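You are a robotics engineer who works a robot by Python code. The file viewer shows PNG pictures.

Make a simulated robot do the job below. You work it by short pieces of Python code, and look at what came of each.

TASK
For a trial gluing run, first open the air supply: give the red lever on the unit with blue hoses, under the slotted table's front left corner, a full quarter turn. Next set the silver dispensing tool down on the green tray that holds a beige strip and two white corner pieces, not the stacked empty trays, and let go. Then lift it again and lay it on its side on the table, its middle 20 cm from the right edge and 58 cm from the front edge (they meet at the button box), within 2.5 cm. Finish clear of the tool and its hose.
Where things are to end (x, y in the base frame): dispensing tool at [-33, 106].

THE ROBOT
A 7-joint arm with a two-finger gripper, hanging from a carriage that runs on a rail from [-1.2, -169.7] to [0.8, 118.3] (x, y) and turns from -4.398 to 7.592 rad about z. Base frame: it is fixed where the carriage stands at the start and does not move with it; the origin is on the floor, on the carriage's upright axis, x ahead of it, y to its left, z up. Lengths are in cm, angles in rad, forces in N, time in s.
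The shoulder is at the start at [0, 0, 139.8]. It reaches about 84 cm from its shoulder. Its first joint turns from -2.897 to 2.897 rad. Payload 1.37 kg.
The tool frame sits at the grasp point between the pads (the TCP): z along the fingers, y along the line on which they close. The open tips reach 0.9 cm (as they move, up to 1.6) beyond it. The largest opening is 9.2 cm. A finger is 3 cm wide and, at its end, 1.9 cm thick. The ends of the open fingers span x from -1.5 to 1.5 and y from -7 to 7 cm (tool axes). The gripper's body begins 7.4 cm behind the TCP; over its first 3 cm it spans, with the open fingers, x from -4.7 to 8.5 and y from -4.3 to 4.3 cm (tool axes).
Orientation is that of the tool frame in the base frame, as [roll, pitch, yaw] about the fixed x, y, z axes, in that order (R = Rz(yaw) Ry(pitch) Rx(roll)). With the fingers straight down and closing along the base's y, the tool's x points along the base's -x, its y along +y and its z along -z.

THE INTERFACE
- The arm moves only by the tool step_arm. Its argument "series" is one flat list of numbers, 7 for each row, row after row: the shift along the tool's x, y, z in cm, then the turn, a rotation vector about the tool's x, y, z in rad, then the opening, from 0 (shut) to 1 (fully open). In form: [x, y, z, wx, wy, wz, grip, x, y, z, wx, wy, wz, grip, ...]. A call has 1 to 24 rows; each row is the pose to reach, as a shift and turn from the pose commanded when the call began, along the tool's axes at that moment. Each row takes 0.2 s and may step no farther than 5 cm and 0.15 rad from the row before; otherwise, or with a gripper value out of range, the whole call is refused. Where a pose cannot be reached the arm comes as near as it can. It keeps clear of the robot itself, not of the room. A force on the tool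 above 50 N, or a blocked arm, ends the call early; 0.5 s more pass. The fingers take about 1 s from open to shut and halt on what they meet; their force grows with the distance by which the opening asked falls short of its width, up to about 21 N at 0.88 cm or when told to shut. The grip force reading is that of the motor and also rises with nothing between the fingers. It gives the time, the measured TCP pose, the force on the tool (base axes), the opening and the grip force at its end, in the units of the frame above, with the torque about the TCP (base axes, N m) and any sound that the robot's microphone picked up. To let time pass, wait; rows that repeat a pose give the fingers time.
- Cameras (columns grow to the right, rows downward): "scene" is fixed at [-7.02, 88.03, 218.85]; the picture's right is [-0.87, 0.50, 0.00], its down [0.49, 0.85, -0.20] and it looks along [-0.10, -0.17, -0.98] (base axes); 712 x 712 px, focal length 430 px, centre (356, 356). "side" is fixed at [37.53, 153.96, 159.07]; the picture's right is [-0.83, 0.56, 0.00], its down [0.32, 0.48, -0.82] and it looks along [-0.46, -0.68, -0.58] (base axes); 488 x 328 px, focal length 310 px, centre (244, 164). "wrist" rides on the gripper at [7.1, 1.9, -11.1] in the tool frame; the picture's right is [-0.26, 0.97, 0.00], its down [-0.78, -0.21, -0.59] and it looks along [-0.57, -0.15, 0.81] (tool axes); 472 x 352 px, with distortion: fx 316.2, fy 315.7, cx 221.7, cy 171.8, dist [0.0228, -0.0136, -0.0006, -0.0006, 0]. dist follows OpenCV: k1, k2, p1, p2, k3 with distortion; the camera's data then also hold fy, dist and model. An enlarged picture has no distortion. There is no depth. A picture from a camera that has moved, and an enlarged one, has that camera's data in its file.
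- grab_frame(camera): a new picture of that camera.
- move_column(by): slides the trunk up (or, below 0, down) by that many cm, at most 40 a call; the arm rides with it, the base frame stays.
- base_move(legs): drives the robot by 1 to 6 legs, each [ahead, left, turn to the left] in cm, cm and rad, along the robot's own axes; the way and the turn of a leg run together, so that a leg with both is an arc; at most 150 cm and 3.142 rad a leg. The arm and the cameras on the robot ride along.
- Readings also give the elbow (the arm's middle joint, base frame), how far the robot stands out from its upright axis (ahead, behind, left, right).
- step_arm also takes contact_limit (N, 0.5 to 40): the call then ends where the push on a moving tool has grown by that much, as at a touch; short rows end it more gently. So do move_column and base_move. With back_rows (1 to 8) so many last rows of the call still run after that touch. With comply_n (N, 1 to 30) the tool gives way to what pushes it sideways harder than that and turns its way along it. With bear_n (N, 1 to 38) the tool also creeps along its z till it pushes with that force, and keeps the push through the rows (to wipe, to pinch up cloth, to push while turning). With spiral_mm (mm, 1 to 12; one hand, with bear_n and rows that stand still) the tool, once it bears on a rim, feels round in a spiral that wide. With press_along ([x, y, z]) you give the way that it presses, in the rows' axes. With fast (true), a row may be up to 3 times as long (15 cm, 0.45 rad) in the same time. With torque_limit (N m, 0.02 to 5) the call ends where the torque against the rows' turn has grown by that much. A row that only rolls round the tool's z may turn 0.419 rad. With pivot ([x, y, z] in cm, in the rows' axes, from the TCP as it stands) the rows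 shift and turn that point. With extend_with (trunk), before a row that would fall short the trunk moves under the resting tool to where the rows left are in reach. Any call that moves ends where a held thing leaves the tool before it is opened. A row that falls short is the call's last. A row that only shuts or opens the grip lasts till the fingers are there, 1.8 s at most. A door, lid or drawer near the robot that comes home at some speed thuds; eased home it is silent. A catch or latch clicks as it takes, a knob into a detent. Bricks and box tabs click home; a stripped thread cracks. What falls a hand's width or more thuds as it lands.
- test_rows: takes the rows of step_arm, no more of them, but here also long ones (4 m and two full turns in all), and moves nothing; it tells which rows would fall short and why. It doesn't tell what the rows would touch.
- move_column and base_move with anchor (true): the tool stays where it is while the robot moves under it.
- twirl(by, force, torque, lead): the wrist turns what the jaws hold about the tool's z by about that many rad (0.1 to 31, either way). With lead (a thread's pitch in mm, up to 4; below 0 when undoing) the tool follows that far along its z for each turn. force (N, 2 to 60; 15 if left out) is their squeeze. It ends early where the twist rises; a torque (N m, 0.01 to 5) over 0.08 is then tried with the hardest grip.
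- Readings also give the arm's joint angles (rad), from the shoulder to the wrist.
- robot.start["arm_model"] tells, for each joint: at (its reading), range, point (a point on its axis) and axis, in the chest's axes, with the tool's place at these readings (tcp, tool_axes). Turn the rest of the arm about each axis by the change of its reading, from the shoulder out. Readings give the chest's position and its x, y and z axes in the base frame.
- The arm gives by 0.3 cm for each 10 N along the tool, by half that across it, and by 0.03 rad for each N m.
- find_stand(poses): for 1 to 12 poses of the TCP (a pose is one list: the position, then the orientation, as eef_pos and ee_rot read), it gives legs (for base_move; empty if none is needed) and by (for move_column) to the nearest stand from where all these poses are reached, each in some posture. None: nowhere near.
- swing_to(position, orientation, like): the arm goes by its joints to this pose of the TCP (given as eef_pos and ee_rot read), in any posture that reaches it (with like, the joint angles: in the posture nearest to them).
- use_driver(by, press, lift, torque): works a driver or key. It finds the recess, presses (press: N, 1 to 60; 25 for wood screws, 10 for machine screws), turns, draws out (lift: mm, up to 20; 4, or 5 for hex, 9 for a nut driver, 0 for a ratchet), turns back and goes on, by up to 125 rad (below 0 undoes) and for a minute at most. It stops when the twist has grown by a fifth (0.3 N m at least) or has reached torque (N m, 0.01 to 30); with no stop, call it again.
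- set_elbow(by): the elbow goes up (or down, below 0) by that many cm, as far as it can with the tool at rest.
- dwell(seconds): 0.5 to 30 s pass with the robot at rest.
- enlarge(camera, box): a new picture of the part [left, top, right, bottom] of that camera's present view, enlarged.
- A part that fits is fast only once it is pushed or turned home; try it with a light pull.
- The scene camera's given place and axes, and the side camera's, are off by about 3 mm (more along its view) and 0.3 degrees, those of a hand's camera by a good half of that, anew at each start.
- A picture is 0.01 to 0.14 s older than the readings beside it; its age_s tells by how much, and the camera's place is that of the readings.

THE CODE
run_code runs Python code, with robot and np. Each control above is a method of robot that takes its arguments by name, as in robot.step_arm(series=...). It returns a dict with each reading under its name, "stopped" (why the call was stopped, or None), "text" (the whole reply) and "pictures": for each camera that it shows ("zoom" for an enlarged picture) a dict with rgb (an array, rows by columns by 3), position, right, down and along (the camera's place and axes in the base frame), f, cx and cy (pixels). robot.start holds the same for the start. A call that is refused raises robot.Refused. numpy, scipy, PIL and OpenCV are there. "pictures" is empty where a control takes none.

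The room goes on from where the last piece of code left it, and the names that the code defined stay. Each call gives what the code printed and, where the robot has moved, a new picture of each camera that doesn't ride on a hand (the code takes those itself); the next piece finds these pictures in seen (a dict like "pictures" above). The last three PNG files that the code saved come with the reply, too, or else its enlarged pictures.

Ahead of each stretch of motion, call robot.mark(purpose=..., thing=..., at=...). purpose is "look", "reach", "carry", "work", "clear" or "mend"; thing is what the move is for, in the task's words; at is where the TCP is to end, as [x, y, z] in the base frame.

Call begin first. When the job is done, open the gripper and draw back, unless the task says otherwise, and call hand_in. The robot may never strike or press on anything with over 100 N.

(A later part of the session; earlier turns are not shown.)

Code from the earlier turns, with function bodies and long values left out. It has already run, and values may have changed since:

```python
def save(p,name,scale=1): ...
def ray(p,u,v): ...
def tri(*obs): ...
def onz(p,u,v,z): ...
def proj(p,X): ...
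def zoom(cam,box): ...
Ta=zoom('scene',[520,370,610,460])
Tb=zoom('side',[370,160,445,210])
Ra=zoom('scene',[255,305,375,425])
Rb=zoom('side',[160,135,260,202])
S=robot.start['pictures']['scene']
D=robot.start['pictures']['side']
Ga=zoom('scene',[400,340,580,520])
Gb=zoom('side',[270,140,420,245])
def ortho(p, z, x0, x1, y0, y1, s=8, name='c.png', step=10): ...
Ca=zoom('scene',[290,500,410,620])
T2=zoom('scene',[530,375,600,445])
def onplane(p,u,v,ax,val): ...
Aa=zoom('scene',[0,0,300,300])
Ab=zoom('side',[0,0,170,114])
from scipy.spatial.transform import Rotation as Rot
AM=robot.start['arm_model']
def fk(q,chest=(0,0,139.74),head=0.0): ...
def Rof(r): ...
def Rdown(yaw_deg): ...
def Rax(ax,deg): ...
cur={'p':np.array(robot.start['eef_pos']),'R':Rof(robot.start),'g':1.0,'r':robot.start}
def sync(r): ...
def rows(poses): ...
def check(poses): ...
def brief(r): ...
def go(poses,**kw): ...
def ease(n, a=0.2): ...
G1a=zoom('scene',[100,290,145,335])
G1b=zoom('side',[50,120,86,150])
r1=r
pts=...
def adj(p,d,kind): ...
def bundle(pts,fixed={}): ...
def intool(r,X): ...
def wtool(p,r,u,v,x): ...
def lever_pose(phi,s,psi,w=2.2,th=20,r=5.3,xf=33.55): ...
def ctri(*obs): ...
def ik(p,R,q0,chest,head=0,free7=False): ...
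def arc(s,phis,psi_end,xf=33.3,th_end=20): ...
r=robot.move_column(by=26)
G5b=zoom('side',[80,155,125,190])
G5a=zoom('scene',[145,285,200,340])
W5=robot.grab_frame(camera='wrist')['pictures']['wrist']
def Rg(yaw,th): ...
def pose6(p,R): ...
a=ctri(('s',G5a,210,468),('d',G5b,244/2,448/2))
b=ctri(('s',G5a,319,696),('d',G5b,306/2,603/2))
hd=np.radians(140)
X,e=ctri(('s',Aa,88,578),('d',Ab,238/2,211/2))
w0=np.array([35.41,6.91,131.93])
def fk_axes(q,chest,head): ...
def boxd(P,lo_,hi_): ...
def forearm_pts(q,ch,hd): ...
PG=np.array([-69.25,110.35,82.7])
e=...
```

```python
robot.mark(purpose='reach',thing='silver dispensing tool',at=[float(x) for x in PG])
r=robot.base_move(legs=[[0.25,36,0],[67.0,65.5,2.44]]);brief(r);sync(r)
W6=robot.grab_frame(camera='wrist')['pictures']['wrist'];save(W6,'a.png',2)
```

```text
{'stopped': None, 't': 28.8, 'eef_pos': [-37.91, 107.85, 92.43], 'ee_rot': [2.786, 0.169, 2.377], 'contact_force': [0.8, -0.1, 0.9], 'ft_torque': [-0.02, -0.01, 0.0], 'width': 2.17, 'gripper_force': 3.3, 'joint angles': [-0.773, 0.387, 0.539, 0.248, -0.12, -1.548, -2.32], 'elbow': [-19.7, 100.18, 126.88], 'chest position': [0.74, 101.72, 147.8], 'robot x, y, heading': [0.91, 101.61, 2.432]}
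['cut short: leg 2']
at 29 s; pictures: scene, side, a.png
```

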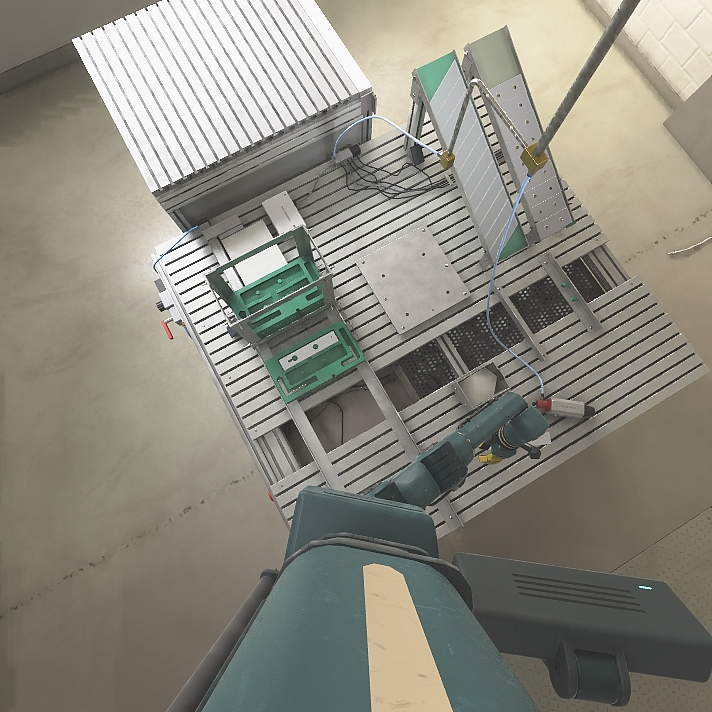

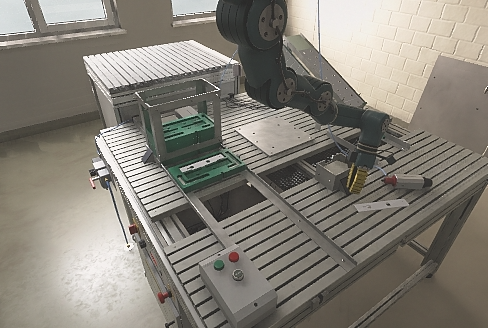

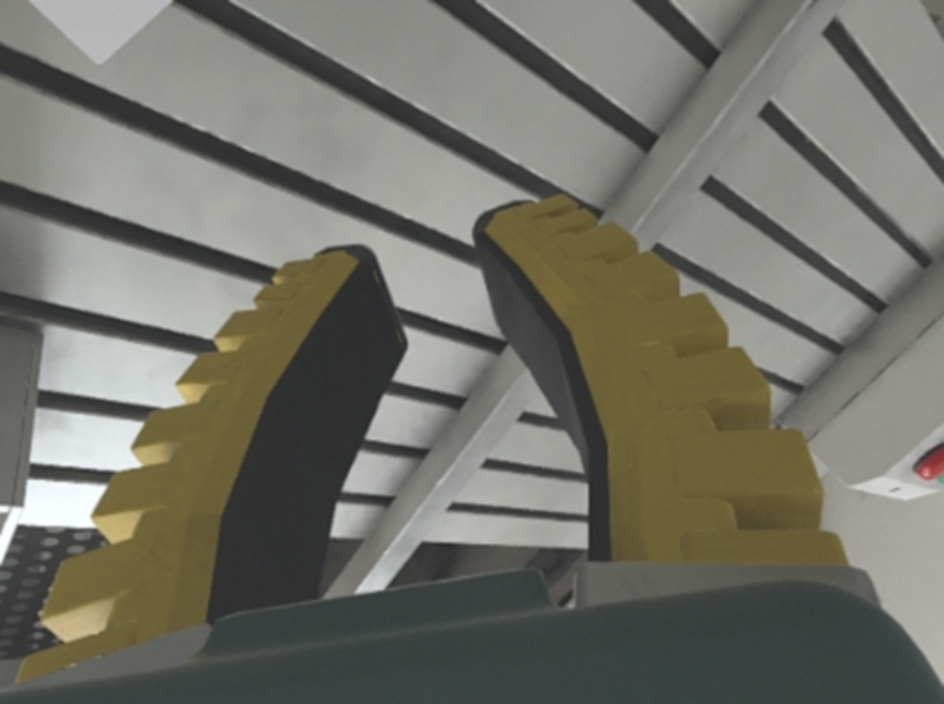

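```python
r6=cur['r']
from scipy.spatial.transform import Slerp
def line(p1,R1,g1,n,a=0.25,p0=None,R0=None,g0=None):
    p0=cur['p'] if p0 is None else p0;R0=cur['R'] if R0 is None else R0;g0=cur['g'] if g0 is None else g0
    sl=Slerp([0,1],Rot.from_matrix([R0,R1]))
    return [(p0+(np.array(p1)-p0)*s,sl(min(s,1)).as_matrix(),g0+(g1-g0)*s) for s in ease(n,a)]
RG=Rg(142.2,42)
path=line([-59.3,107.3,95.5],RG,0.9,10);print(check(path))
t=robot.test_rows(series=rows(path))['text'];print(t)
print('grasp from a 35 cm lower trunk:',robot.test_rows(series=rows(path+[(PG+[0,0,35],RG,0.9)]))['text'])
if 'every row' in t:
    r=go(path);r7=r
    W7=robot.grab_frame(camera='wrist')['pictures']['wrist'];save(W7,'a.png',2)
    u,v=proj(S,r['eef_pos']);G7a=zoom('scene',[int(u-45),int(v-35),int(u+35),int(v+45)]);save(G7a,'b.png')
    u,v=proj(D,r['eef_pos']);G7b=zoom('side',[int(u-40),int(v-32),int(u+30),int(v+15)]);save(G7b,'c.png',2)
```

```text
(10, array([2.882, 0.131]))
every row is in reach
grasp from a 35 cm lower trunk: every row is in reach
{'stopped': None, 't': 31.2, 'eef_pos': [-59.32, 107.12, 95.46], 'ee_rot': [3.136, -0.73, 2.483], 'contact_force': [-0.4, 1.6, 0.1], 'ft_torque': [-0.02, -0.02, 0.01], 'width': 8.14, 'gripper_force': 1.0, 'joint angles': [-0.86, 0.67, 0.089, 0.255, -0.895, -0.674, -1.703], 'elbow': [-21.83, 97.93, 126.15], 'chest position': [0.78, 101.61, 147.53], 'robot x, y, heading': [0.9, 101.61, 2.432]}
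["joints allow a turn about the tool's z of: [4.712, -1.396]"]
at 31 s; pictures: scene, side, a.png, b.png, c.png
```

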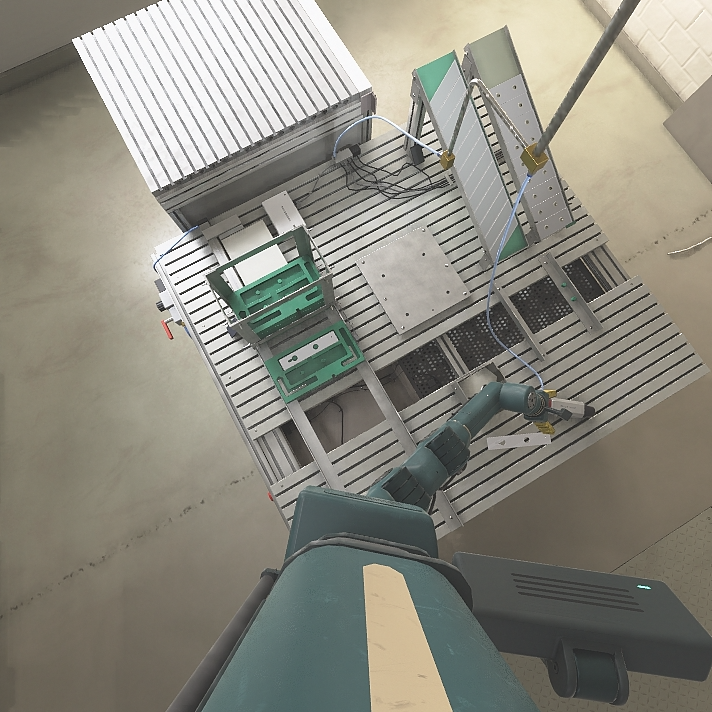

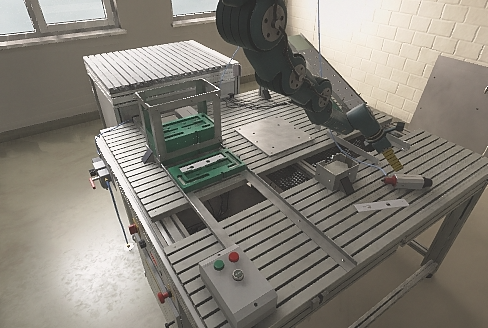

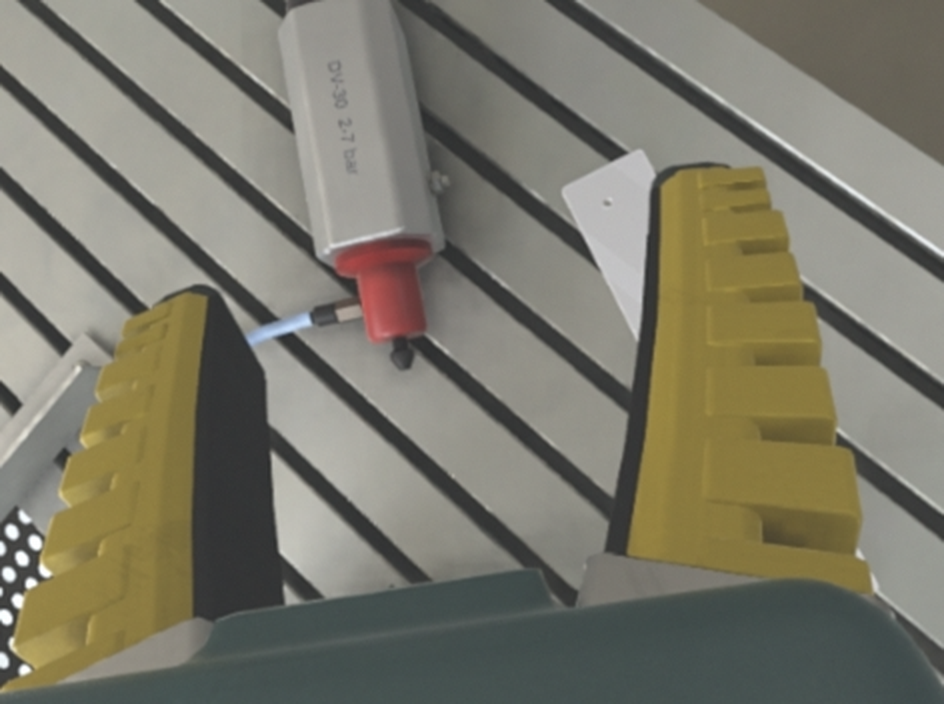

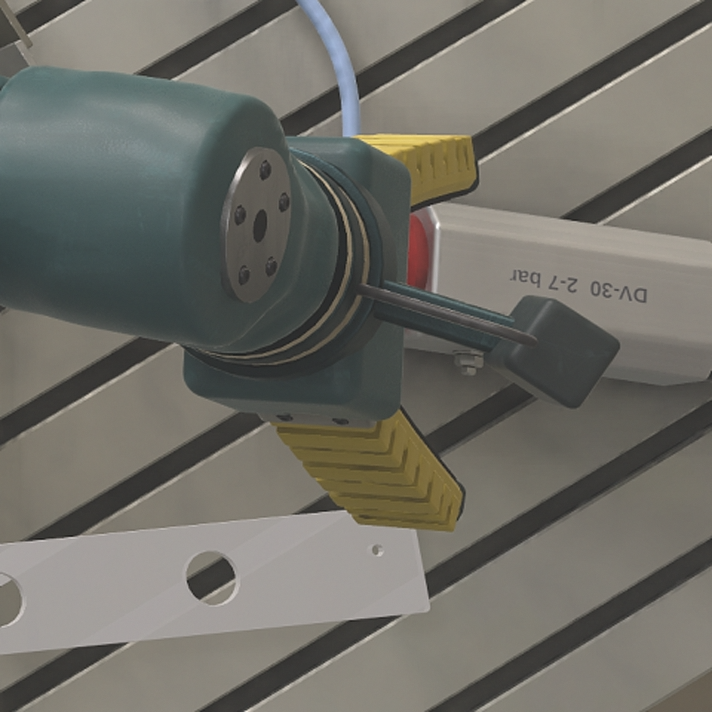

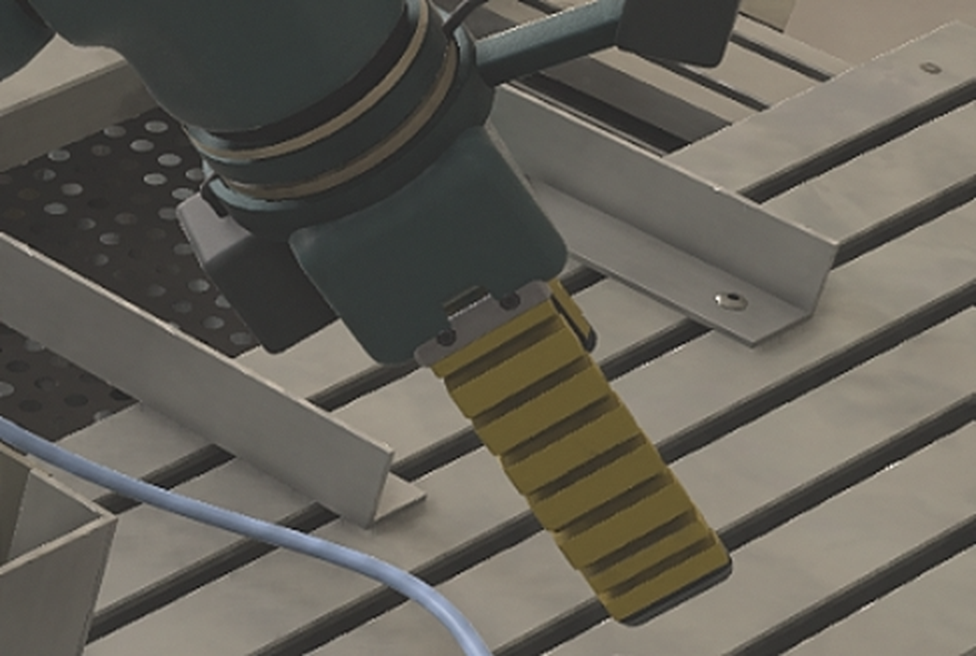

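```python
pts['tip'].append(('w',W7,403/2,367/2));pts['sh'].append(('w',W7,608/2,202/2))
pts['sc1']=[('s',Ta,231,488),('d',Tb,441/2,507/2),('w',W7,562/2,190/2)]
pts['sc2']=[('s',Ta,247,582),('d',Tb,514/2,592/2),('w',W7,641/2,149/2)]
pts['tDV']=[('s',Ta,432,302),('d',Tb,583/2,111),('w',W7,335/2,70/2)]
pts['tr']=[('s',Ta,322,287),('d',Tb,216,107.5),('w',W7,351/2,171/2)]
pts['conn']=[('s',Ta,179,186),('d',Tb,211/2,100),('w',W7,312/2,318/2)]
pts['sc3']=[('s',Ga,351,434),('d',Gb,575/2,450/2),('w',W6,100/2,66/2)]
pts['g7a']=[('s',G7a,284,417),('d',G7b,446/2,337/2)];pts['g7b']=[('s',G7a,340,421),('d',G7b,510/2,300/2)]
pts['g1a']=[('s',G1a,82,410),('d',G1b,237/2,103)];pts['g1b']=[('s',G1a,143,361),('d',G1b,319/2,78)]
for n in('g7a','g7b'): print(intool(r7,ctri(*pts[n])[0]))
def fromtool(r,X): return np.array(r['eef_pos'])+Rof(r)@np.array(X)
fixed={'g7a':fromtool(r7,[-.83,4.33,-8.6]),'g7b':fromtool(r7,[.83,4.33,-8.6]),'g1a':fromtool(r1,[.83,-4.33,-8.6]),'g1b':fromtool(r1,[-.83,-4.33,-8.6])}
cal,PX=bundle(pts,fixed)
zt=PX['sh'][2]-0.15;zc=PX['tip'][2];ztop=PX['tr'][2];print(zt,zc,ztop)
Wc=adj(W7,cal['w'],0)
ortho(Wc,ztop,-80,-56,98,122,s=30,name='a.png',step=2);
ortho(adj(T2,cal['s'],0),ztop,-80,-56,98,122,s=30,name='b.png',step=2);
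ortho(adj(T2,cal['s'],0),zc,-80,-56,98,122,s=30,name='c.png',step=2);
```

```text
[-1.07  4.15 -8.37]
[ 0.6   4.16 -8.39]
cost 559.7154552176124 [-0.7  2.4 -0.6  1.6 -0.2 -0.5 -0.2 -1.8 -0.3 -0.8 -0.6 -0.7  4.  -4.
  2.  -4.2 -4.4  3.5]
levtop [32.47 13.75 71.79] [32.88 13.17 71.62] [0.08 0.09 0.12]
vrear [23.94 16.29 67.06] [24.24 15.94 67.01] [0.09 0.09 0.12]
vfront [28.4  16.51 67.08] [28.66 15.99 67.05] [0.08 0.08 0.12]
screw [23.92 21.17 74.95] [24.3  20.67 74.74] [0.09 0.09 0.11]
rrear [23.83  3.54 67.68] [24.25  3.66 67.95] [0.1  0.11 0.14]
rfront [28.77  3.97 67.78] [29.14  3.68 67.83] [0.08 0.11 0.14]
lab1 [24.81 16.04 74.12] [24.26 15.75 73.42] [0.28 0.11 0.24]
lab2 [24.65 16.03 75.57] [24.14 15.73 74.9 ] [0.27 0.1  0.22]
levbot [33.05 14.4  63.96] [33.36 13.83 63.82] [0.08 0.09 0.13]
tip [-61.71 104.58  82.95] [-61.78 104.41  82.81] [0.11 0.09 0.16]
sh [-60.11 115.61  80.63] [-60.02 115.32  80.9 ] [0.1  0.09 0.15]
th [-17.26  54.32  83.17] [-17.17  53.55  82.69] [0.08 0.11 0.16]
m1 [  6.32  45.43 109.45] [  6.67  44.94 109.3 ] [0.08 0.13 0.13]
m2 [-24.28  45.39 109.41] [-24.11  44.72 109.19] [0.09 0.12 0.13]
rs [-21.31 101.48  80.93] [-21.39 101.01  80.65] [0.09 0.09 0.16]
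ho [-42.94  96.75  88.46] [-43.02  96.24  88.31] [0.11 0.09 0.15]
sc1 [-62.06 114.91  80.6 ] [-61.92 114.63  80.9 ] [0.11 0.09 0.16]
sc2 [-60.51 118.26  80.59] [-60.39 117.93  80.89] [0.1  0.09 0.15]
tDV [-71.19 112.06  85.32] [-70.86 111.88  85.65] [0.14 0.09 0.17]
tr [-67.79 109.37  85.43] [-67.59 109.23  85.65] [0.13 0.09 0.17]
conn [-66.11 103.67  83.21] [-66.22 103.48  82.99] [0.12 0.09 0.17]
sc3 [-43.2  108.8   80.48] [-42.99 108.72  80.47] [0.08 0.09 0.14]
g7a [-51.66204582 106.60806457 101.33294303] [-51.81 106.56 101.52] [0.07 0.07 0.08]
g7b [-52.64032431 107.36510766 102.43994663] [-52.78 107.33 102.64] [0.07 0.07 0.08]
g1a [38.75452488 18.86512284 97.80865545] [38.61 18.79 97.71] [0.07 0.08 0.08]
g1b [37.19348508 18.8729281  98.37318518] [37.05 18.8  98.28] [0.07 0.08 0.08]
80.7508176766879 82.81119763742107 85.64531507989658
at 31 s; pictures: a.png, b.png, c.png
```

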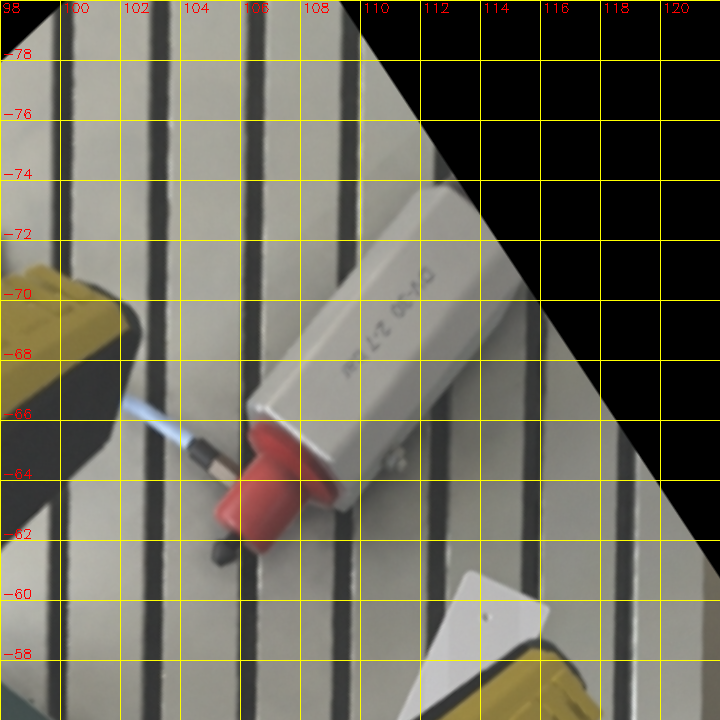

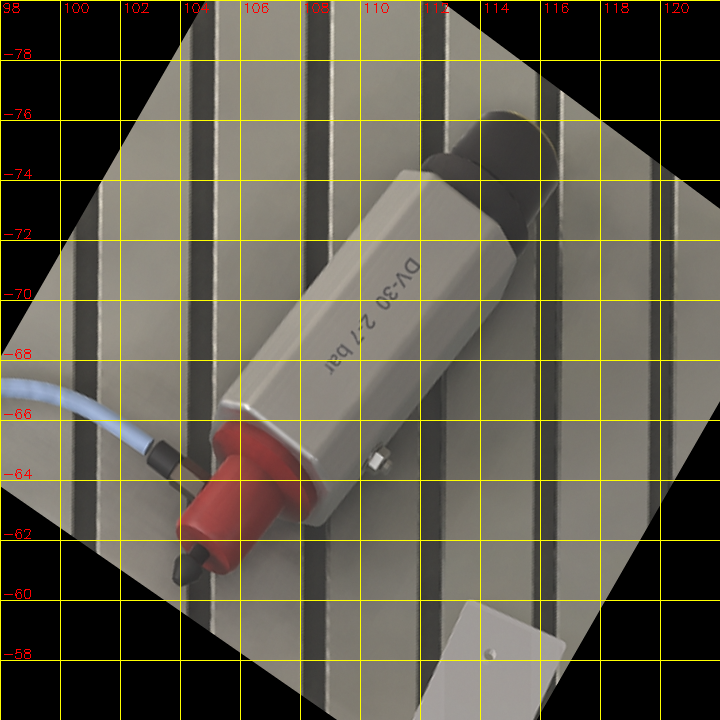

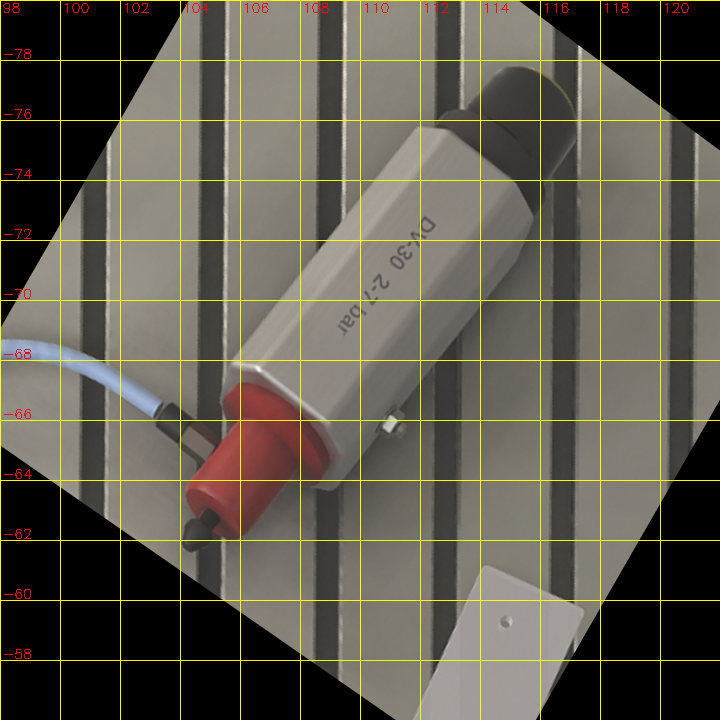

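```python
pts['sc3']=[('s',Ga,344,386),('d',Gb,547/2,405/2),('w',W6,100/2,66/2)]
cal,PX=bundle(pts,fixed)
zt=PX['sh'][2]-0.15;zc=PX['tip'][2];ztop=PX['tr'][2];print(zt,zc,ztop)
Wc=adj(W7,cal['w'],0)
ortho(Wc,ztop,-80,-56,98,122,s=30,name='a.png',step=2);
ortho(adj(T2,cal['s'],0),ztop,-80,-56,98,122,s=30,name='b.png',step=2);
ortho(adj(T2,cal['s'],0),zc,-80,-56,98,122,s=30,name='c.png',step=2);
Cc=adj(Ca,cal['s'],0);Gc=adj(Ga,cal['s'],0)
print('corner',onz(Cc,239,629,zt),'frame',onz(Cc,216,624,zt-2),'right edge',onz(Gc,276,711,zt),onz(Gc,711,443,zt))
```

```text
cost 25.472680925739606 [-0.6  1.2 -0.6  1.  -0.5 -0.7 -0.2 -0.3 -0.4 -0.3 -0.8 -0.2  1.3  0.2
  0.6 -1.3 -1.  -1.3]
levtop [32.47 13.75 71.79] [33.02 13.57 72.2 ] [0.08 0.09 0.12]
vrear [23.94 16.29 67.06] [24.4  16.25 67.54] [0.09 0.09 0.12]
vfront [28.4  16.51 67.08] [28.83 16.37 67.63] [0.08 0.08 0.12]
screw [23.92 21.17 74.95] [24.4  20.95 75.29] [0.09 0.09 0.1 ]
rrear [23.83  3.54 67.68] [24.48  3.89 68.35] [0.1  0.12 0.14]
rfront [28.77  3.97 67.78] [29.35  3.99 68.3 ] [0.08 0.11 0.14]
lab1 [24.81 16.04 74.12] [24.5  15.99 74.09] [0.28 0.1  0.24]
lab2 [24.65 16.03 75.57] [24.36 15.97 75.56] [0.27 0.1  0.22]
levbot [33.05 14.4  63.96] [33.53 14.25 64.43] [0.08 0.09 0.13]
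tip [-61.71 104.58  82.95] [-61.69 104.18  82.54] [0.11 0.09 0.16]
sh [-60.11 115.61  80.63] [-60.02 115.24  80.45] [0.1  0.09 0.15]
th [-17.26  54.32  83.17] [-16.96  53.57  82.75] [0.08 0.11 0.16]
m1 [  6.32  45.43 109.45] [  6.81  44.92 109.33] [0.08 0.13 0.13]
m2 [-24.28  45.39 109.41] [-23.96  44.7  109.2 ] [0.09 0.12 0.13]
rs [-21.31 101.48  80.93] [-21.22 100.98  80.46] [0.09 0.09 0.16]
ho [-42.94  96.75  88.46] [-42.93  96.18  88.05] [0.11 0.09 0.15]
sc1 [-62.06 114.91  80.6 ] [-61.98 114.53  80.41] [0.11 0.09 0.16]
sc2 [-60.51 118.26  80.59] [-60.42 117.88  80.44] [0.1  0.09 0.15]
tDV [-71.19 112.06  85.32] [-71.15 111.67  85.06] [0.14 0.09 0.17]
tr [-67.79 109.37  85.43] [-67.77 108.99  85.11] [0.13 0.09 0.17]
conn [-66.11 103.67  83.21] [-66.17 103.23  82.71] [0.12 0.09 0.17]
sc3 [-44.   106.64  80.73] [-43.89 106.22  80.36] [0.08 0.09 0.14]
g7a [-51.66204582 106.60806457 101.33294303] [-51.75 106.54 101.34] [0.07 0.07 0.08]
g7b [-52.64032431 107.36510766 102.43994663] [-52.73 107.31 102.46] [0.07 0.07 0.08]
g1a [38.75452488 18.86512284 97.80865545] [38.74 18.82 97.82] [0.07 0.08 0.08]
g1b [37.19348508 18.8729281  98.37318518] [37.17 18.83 98.39] [0.07 0.08 0.08]
80.29801289031107 82.53782592272184 85.1143491069632
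corner [ 22.8  124.04  80.3 ] frame [ 24.12 123.78  78.3 ] right edge [-25.76 124.25  80.3 ] [-66.75 124.5   80.3 ]
at 31 s; pictures: a.png, b.png, c.png
```

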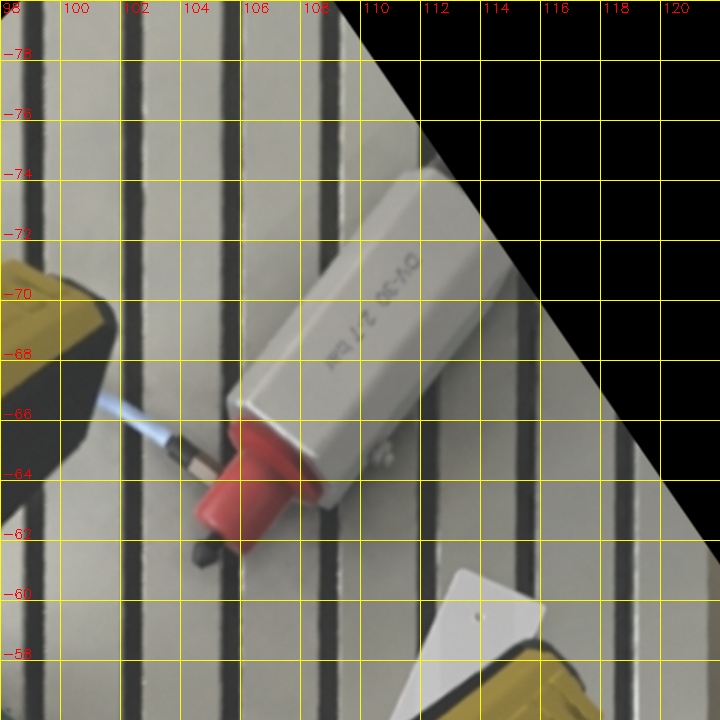

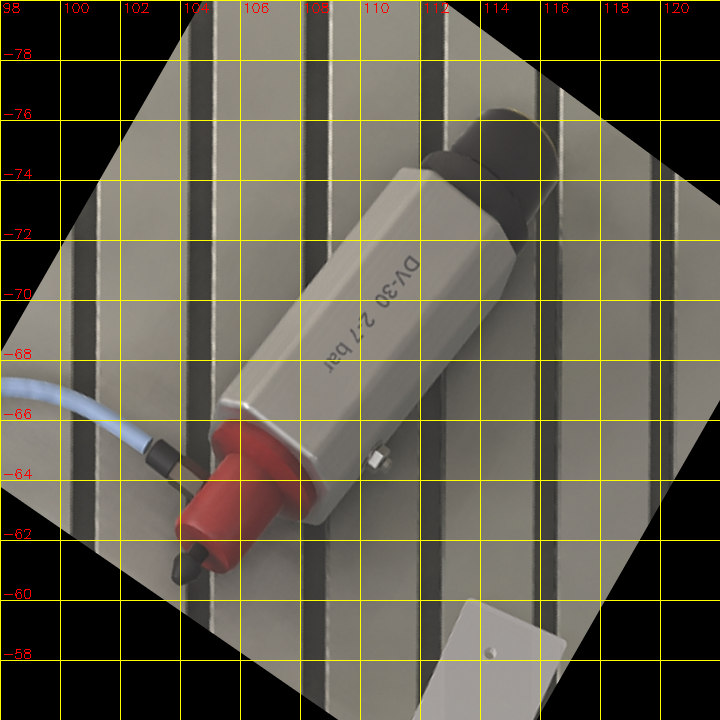

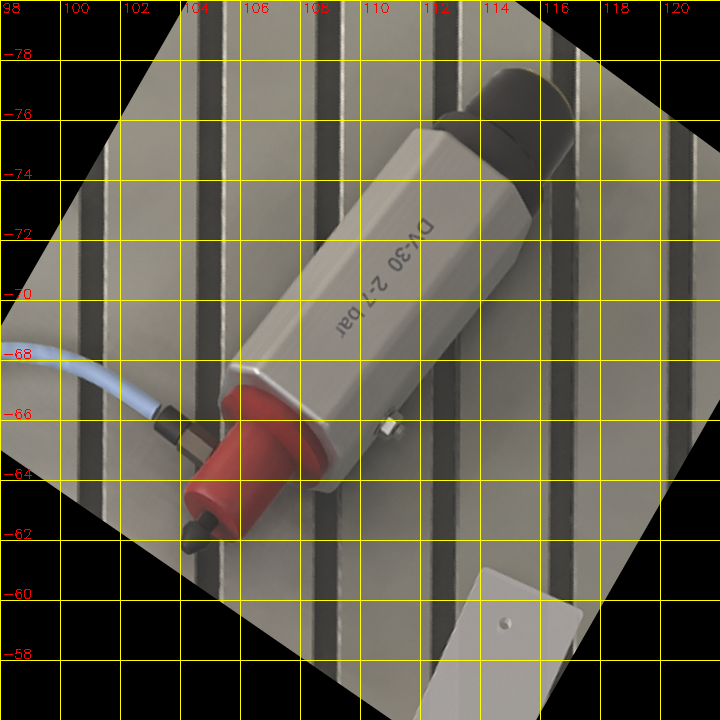

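```python
PG=np.array([-69.65,110.5,82.85]);RG=Rg(141.9,42)
t=robot.test_rows(series=rows([(PG+[-0.3,0,35],RG,0.9)]))['text'];print(t)
if 'every row' in t:
    robot.mark(purpose='reach',thing='silver dispensing tool',at=[float(x) for x in PG])
    r=robot.move_column(by=-35,anchor=True);brief(r);sync(r)
def bez(ctrl,n,a=0.25):
    from math import comb
    ctrl=np.array(ctrl,float);k=len(ctrl)-1;t=np.linspace(0,1,400)
    C=sum(comb(k,i)*(t**i*(1-t)**(k-i))[:,None]*ctrl[i] for i in range(k+1))
    L=np.concatenate([[0],np.cumsum(np.linalg.norm(np.diff(C,axis=0),axis=1))]);s=ease(n,a)
    return np.stack([np.interp(s*L[-1],L,C[:,j]) for j in range(3)],1),s
P,s=bez([cur['p'],PG+[1.6,-1.25,7],PG],9,0.4)
path=[(p,RG,0.9) for p in P];print(check(path),P.round(1))
print(robot.test_rows(series=rows(path))['text'])
```

```text
every row is in reach
{'stopped': None, 't': 35.1, 'eef_pos': [-59.28, 107.19, 95.63], 'ee_rot': [3.14, -0.733, 2.484], 'contact_force': [0.8, -0.4, 0.6], 'ft_torque': [0.0, -0.02, -0.01], 'width': 8.14, 'gripper_force': 0.8, 'joint angles': [-0.881, 0.445, 0.26, 0.688, -0.651, -0.958, -2.046], 'elbow': [-18.49, 98.09, 117.18], 'chest position': [0.72, 101.59, 140.88], 'robot x, y, heading': [0.9, 101.61, 2.432]}
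['out of reach, approached as far as the arm can: row 1']
(9, array([3.181, 0.006])) [[-59.6 107.3  95.4]
 [-60.7 107.5  94.6]
 [-62.4 108.   93.3]
 [-64.6 108.6  91.3]
 [-66.7 109.2  89. ]
 [-68.3 109.8  86.5]
 [-69.2 110.2  84.5]
 [-69.5 110.4  83.3]
 [-69.6 110.5  82.8]]
would fall short: row 4, 5, 6, 7, 8, 9 (row 4: the arm is stretched; short by 2.3 cm and 0.0 rad; the last pose is in reach with the trunk moved by -25.0 cm; with extend_with the robot looks for a place from which the rows are in reach)
at 35 s; pictures: scene, side
```

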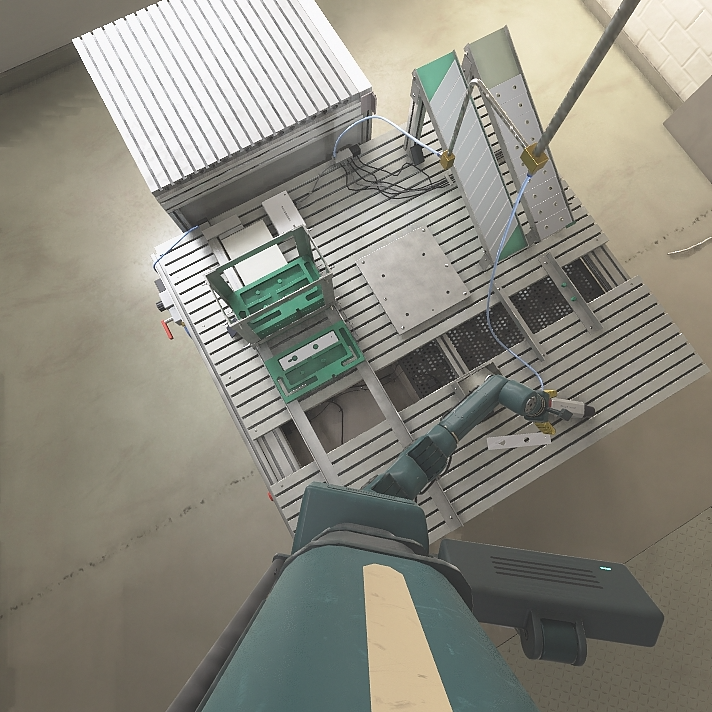

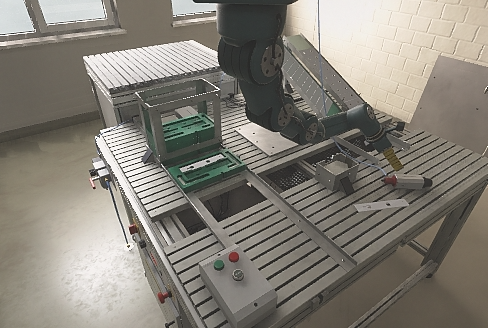

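```python
r=robot.move_column(by=113.0-cur['r']['chest position'][2],anchor=True);brief(r);sync(r)
print(fk(r['joint angles'],r['chest position'],2.432)[2].round(1))
P,s=bez([cur['p'],PG+[1.6,-1.25,7],PG],9,0.4)
path=[(p,RG,0.9) for p in P];print(check(path))
print(robot.test_rows(series=rows(path))['text'])
```

```text
{'stopped': None, 't': 41.6, 'eef_pos': [-59.38, 107.18, 95.79], 'ee_rot': [3.14, -0.733, 2.484], 'contact_force': [0.4, -0.1, 0.3], 'ft_torque': [-0.01, 0.02, 0.01], 'width': 8.14, 'gripper_force': 1.0, 'joint angles': [-0.89, 0.415, 0.45, 1.033, -0.532, -1.388, -2.342], 'elbow': [-19.67, 98.23, 103.52], 'chest position': [0.7, 101.68, 125.03], 'robot x, y, heading': [0.9, 101.61, 2.432]}
['out of reach, approached as far as the arm can: row 1']
[[  0.7 101.7 134.9]
 [  0.7 101.7 125. ]
 [ -5.5 100.6 110.8]
 [-19.4  98.  103.3]
 [-29.2  96.2 103. ]
 [-47.6  98.2 112.3]
 [-51.3 101.  107.1]]
(9, array([3.189, 0.006]))
would fall short: row 6, 7, 8, 9 (row 6: the arm is stretched; short by 0.5 cm and 0.0 rad; the last pose is in reach with the trunk moved by -10.0 cm; with extend_with the robot looks for a place from which the rows are in reach)
at 42 s; pictures: scene, side
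```

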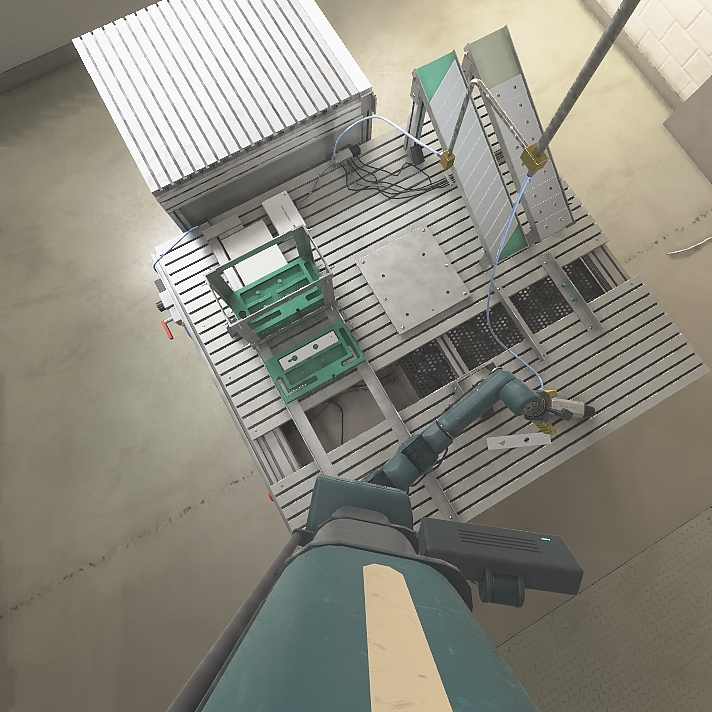

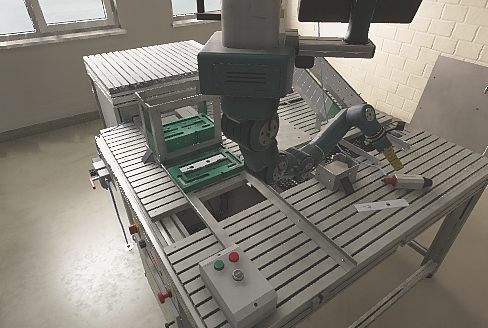

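```python
path=line(PG+[0,0,12.3],RG,0.9,6,0.35);print(check(path))
t=robot.test_rows(series=rows(path))['text'];print(t)
if 'every row' in t:
    r=go(path)
    ch=np.array(r['chest position'])-[0,0,12.3];F=forearm_pts(np.array(r['joint angles']),ch,2.432)
    clr=boxd(F,[-56.4,86.5,80],[-42.8,96.3,88.1]).min();print('holder clearance at grasp',clr.round(1),F[:,2].min().round(1),fk(r['joint angles'],ch,2.432)[2].round(1))
    W8=robot.grab_frame(camera='wrist')['pictures']['wrist'];save(W8,'a.png',2)
    print([proj(adj(W8,cal['w'],0),PX[n])*2 for n in('tip','tDV','tr')])
```

```text
(6, array([2.766e+00, 2.000e-03]))
every row is in reach
{'stopped': None, 't': 43.7, 'eef_pos': [-69.38, 110.52, 95.08], 'ee_rot': [3.14, -0.73, 2.476], 'contact_force': [0.0, -0.3, 0.1], 'ft_torque': [0.01, 0.01, 0.03], 'width': 8.14, 'gripper_force': 1.0, 'joint angles': [-0.801, 1.077, 0.045, 0.377, -0.578, -1.004, -2.19], 'elbow': [-28.36, 98.9, 114.0], 'chest position': [0.71, 101.68, 125.02], 'robot x, y, heading': [0.9, 101.61, 2.432]}
["joints allow a turn about the tool's z of: [5.061, -0.873]"]
holder clearance at grasp 3.8 91.9 [[  0.7 101.7 122.6]
 [  0.7 101.7 112.7]
 [-13.  100.4 105.3]
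 [-28.5  99.  101.7]
 [-37.5  98.2  97.6]
 [-57.8 101.4  99.4]
 [-61.5 104.3  94.2]]
[array([542.6, 608.2]), array([473.2, 295. ]), array([496.2, 411. ])]
at 44 s; pictures: scene, side, a.png
```

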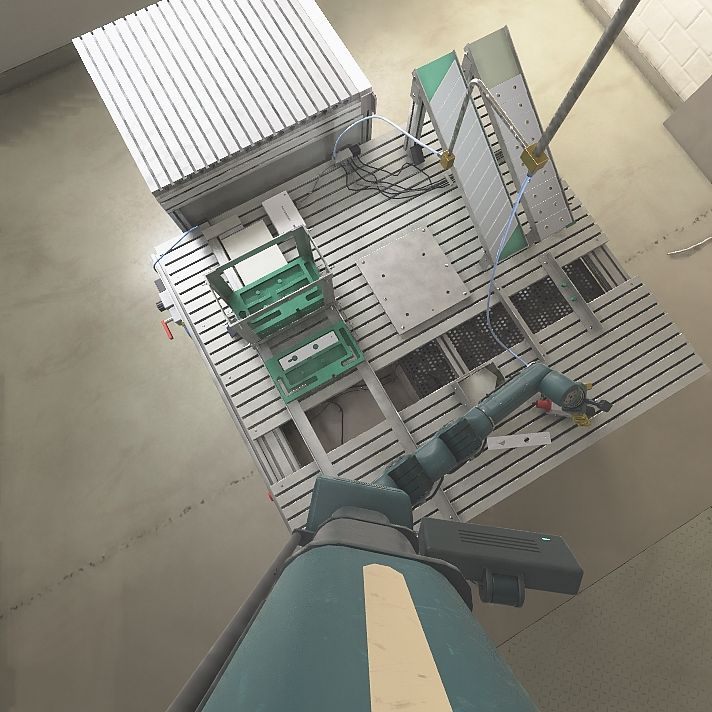

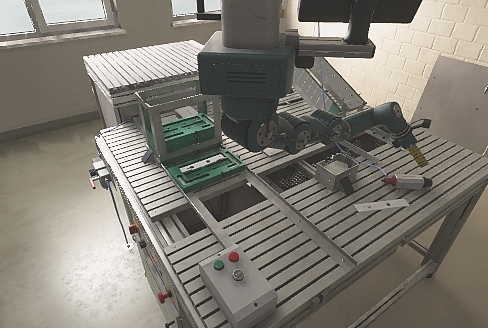

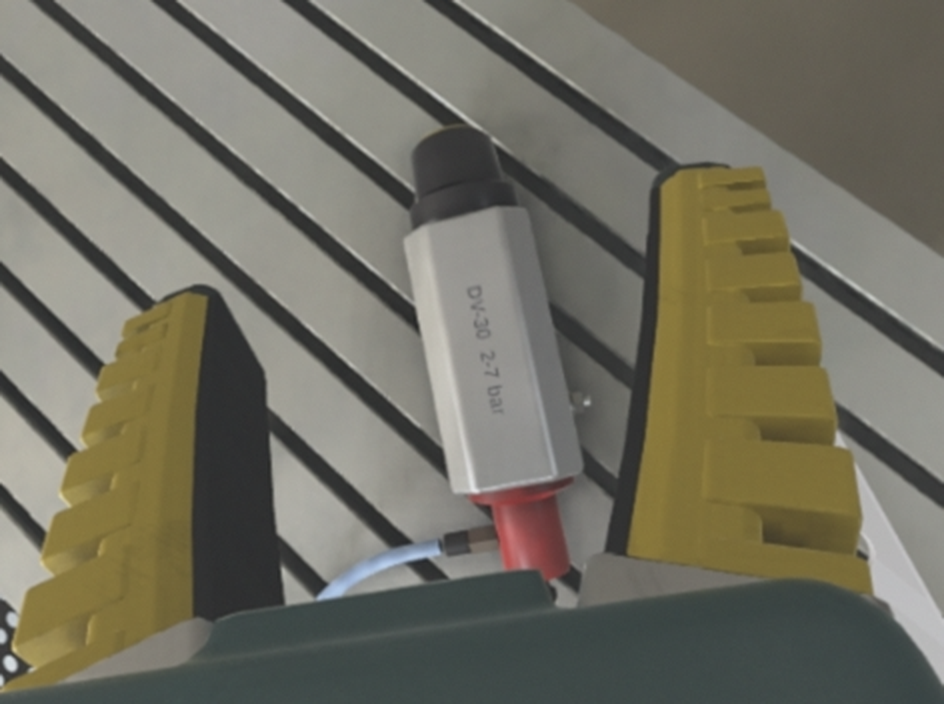

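```python
r=robot.move_column(by=-11.0);brief(r);sync(r)
path=line(PG,RG,0.75,3,0.3)+[(PG,RG,0.0)]
t=robot.test_rows(series=rows(path))['text'];print(t)
if 'every row' in t and not r['stopped']:
    r=go(path);rG=r
W9=robot.grab_frame(camera='wrist')['pictures']['wrist'];save(W9,'a.png',2)
G9b=zoom('side',[365,145,445,199]);save(G9b,'b.png',2);G9a=zoom('scene',[530,375,600,445]);save(G9a,'c.png')
```

```text
{'stopped': None, 't': 45.5, 'eef_pos': [-69.54, 110.56, 84.18], 'ee_rot': [3.14, -0.73, 2.476], 'contact_force': [-0.6, 0.0, 0.5], 'ft_torque': [0.02, 0.02, -0.01], 'width': 8.14, 'gripper_force': 0.7, 'joint angles': [-0.801, 1.093, 0.01, 0.394, -0.578, -1.005, -2.19], 'elbow': [-28.42, 98.9, 102.97], 'chest position': [0.73, 101.55, 114.14], 'robot x, y, heading': [0.9, 101.61, 2.432]}
every row is in reach
{'stopped': None, 't': 47.6, 'eef_pos': [-69.51, 110.43, 82.81], 'ee_rot': [3.141, -0.739, 2.475], 'contact_force': [0.7, -0.6, -0.3], 'ft_torque': [0.04, 0.06, 0.06], 'width': 4.73, 'gripper_force': 22.2, 'joint angles': [-0.801, 1.127, -0.042, 0.347, -0.607, -0.948, -2.143], 'elbow': [-28.65, 99.03, 103.37], 'chest position': [0.74, 101.55, 114.14], 'robot x, y, heading': [0.9, 101.61, 2.432]}
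["joints allow a turn about the tool's z of: [5.061, -0.873]"]
at 48 s; pictures: scene, side, a.png, b.png, c.png
```

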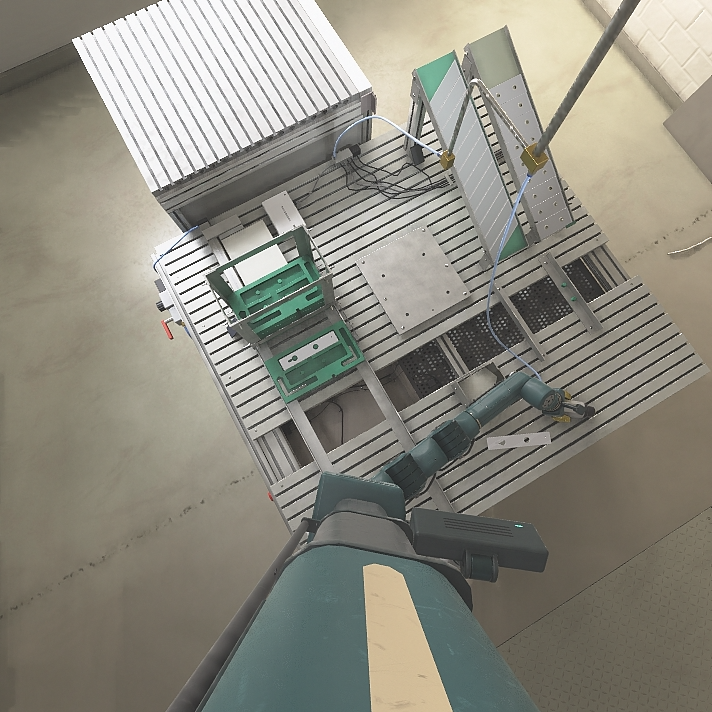

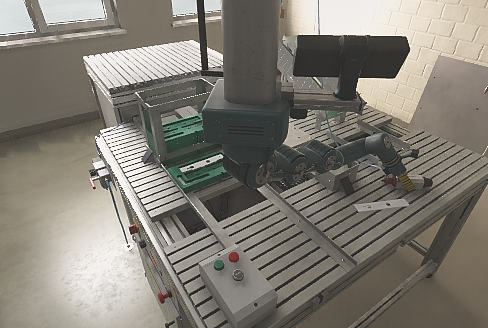

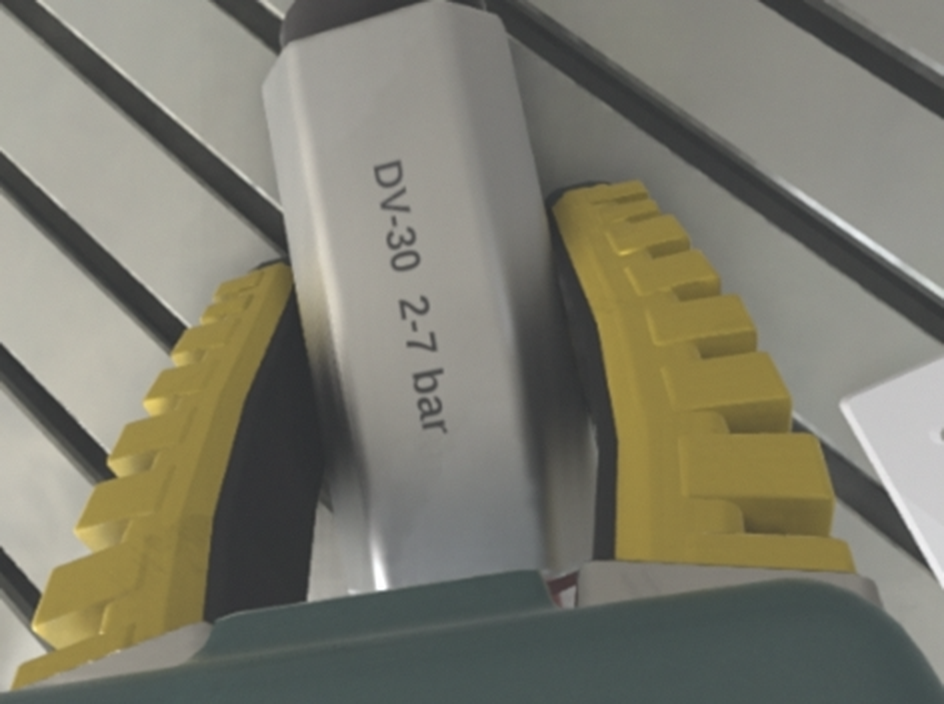

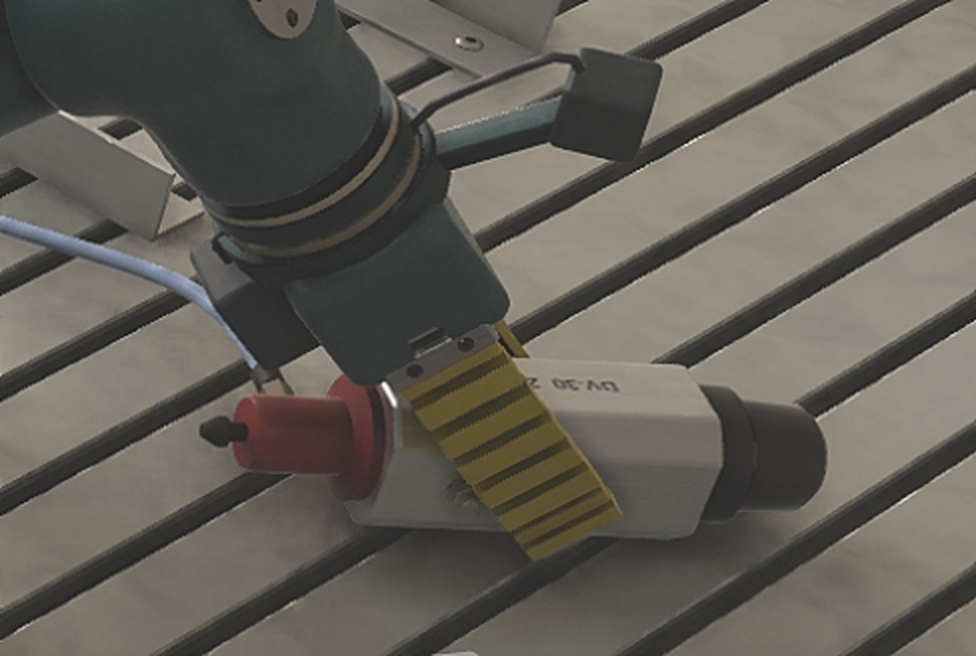

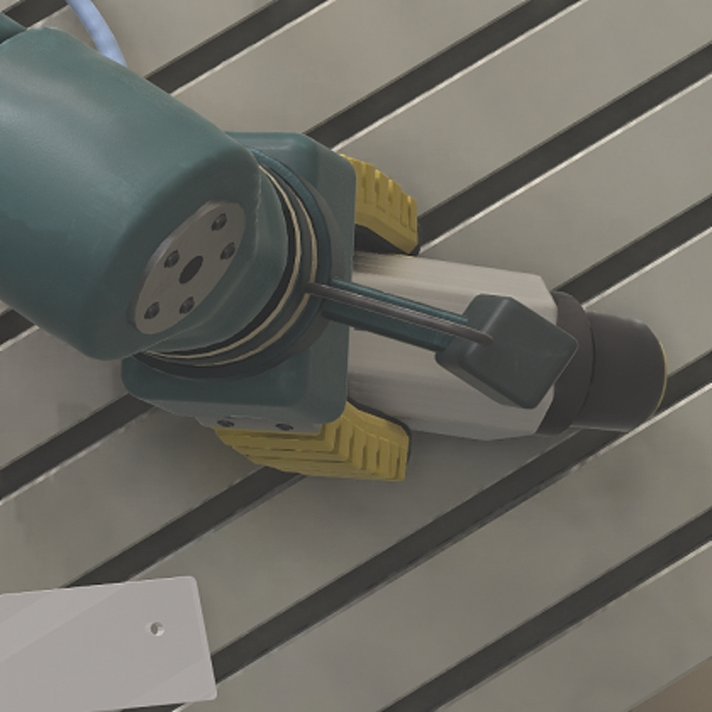

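```python
Rc=adj(Ra,cal['s'],0)
ztray=ctri(('s',Ra,517,87),('d',Rb,655/2,64))[0][2];print(ztray,ctri(('s',Ra,652,321),('d',Rb,418,143)),ctri(('s',Ra,55,336),('d',Rb,38.5,164)))
ortho(Rc,83.45,-26,8,46,70,s=25,name='c.png',step=2);
robot.mark(purpose='carry',thing='silver dispensing tool',at=[-10.7,63.0,86.0])
r=robot.move_column(by=21.0);brief(r);sync(r)
W10=robot.grab_frame(camera='wrist')['pictures']['wrist'];save(W10,'a.png',2)
save(zoom('side',[280,70,460,215]),'b.png',2)
```

```text
83.53 (array([-22.72,  65.59,  83.39]), [0.02, 0.02]) (array([ 5.76, 50.24, 83.54]), [0.01, 0.01])
{'stopped': None, 't': 50.8, 'eef_pos': [-69.52, 110.46, 103.67], 'ee_rot': [3.141, -0.737, 2.475], 'contact_force': [-0.1, -1.2, -5.5], 'ft_torque': [0.03, 0.0, 0.0], 'width': 4.73, 'gripper_force': 21.7, 'joint angles': [-0.803, 1.117, -0.01, 0.321, -0.611, -0.942, -2.14], 'elbow': [-28.69, 99.0, 124.3], 'chest position': [0.62, 101.66, 135.02], 'robot x, y, heading': [0.9, 101.61, 2.432]}
at 51 s; pictures: scene, side, c.png, a.png, b.png
```

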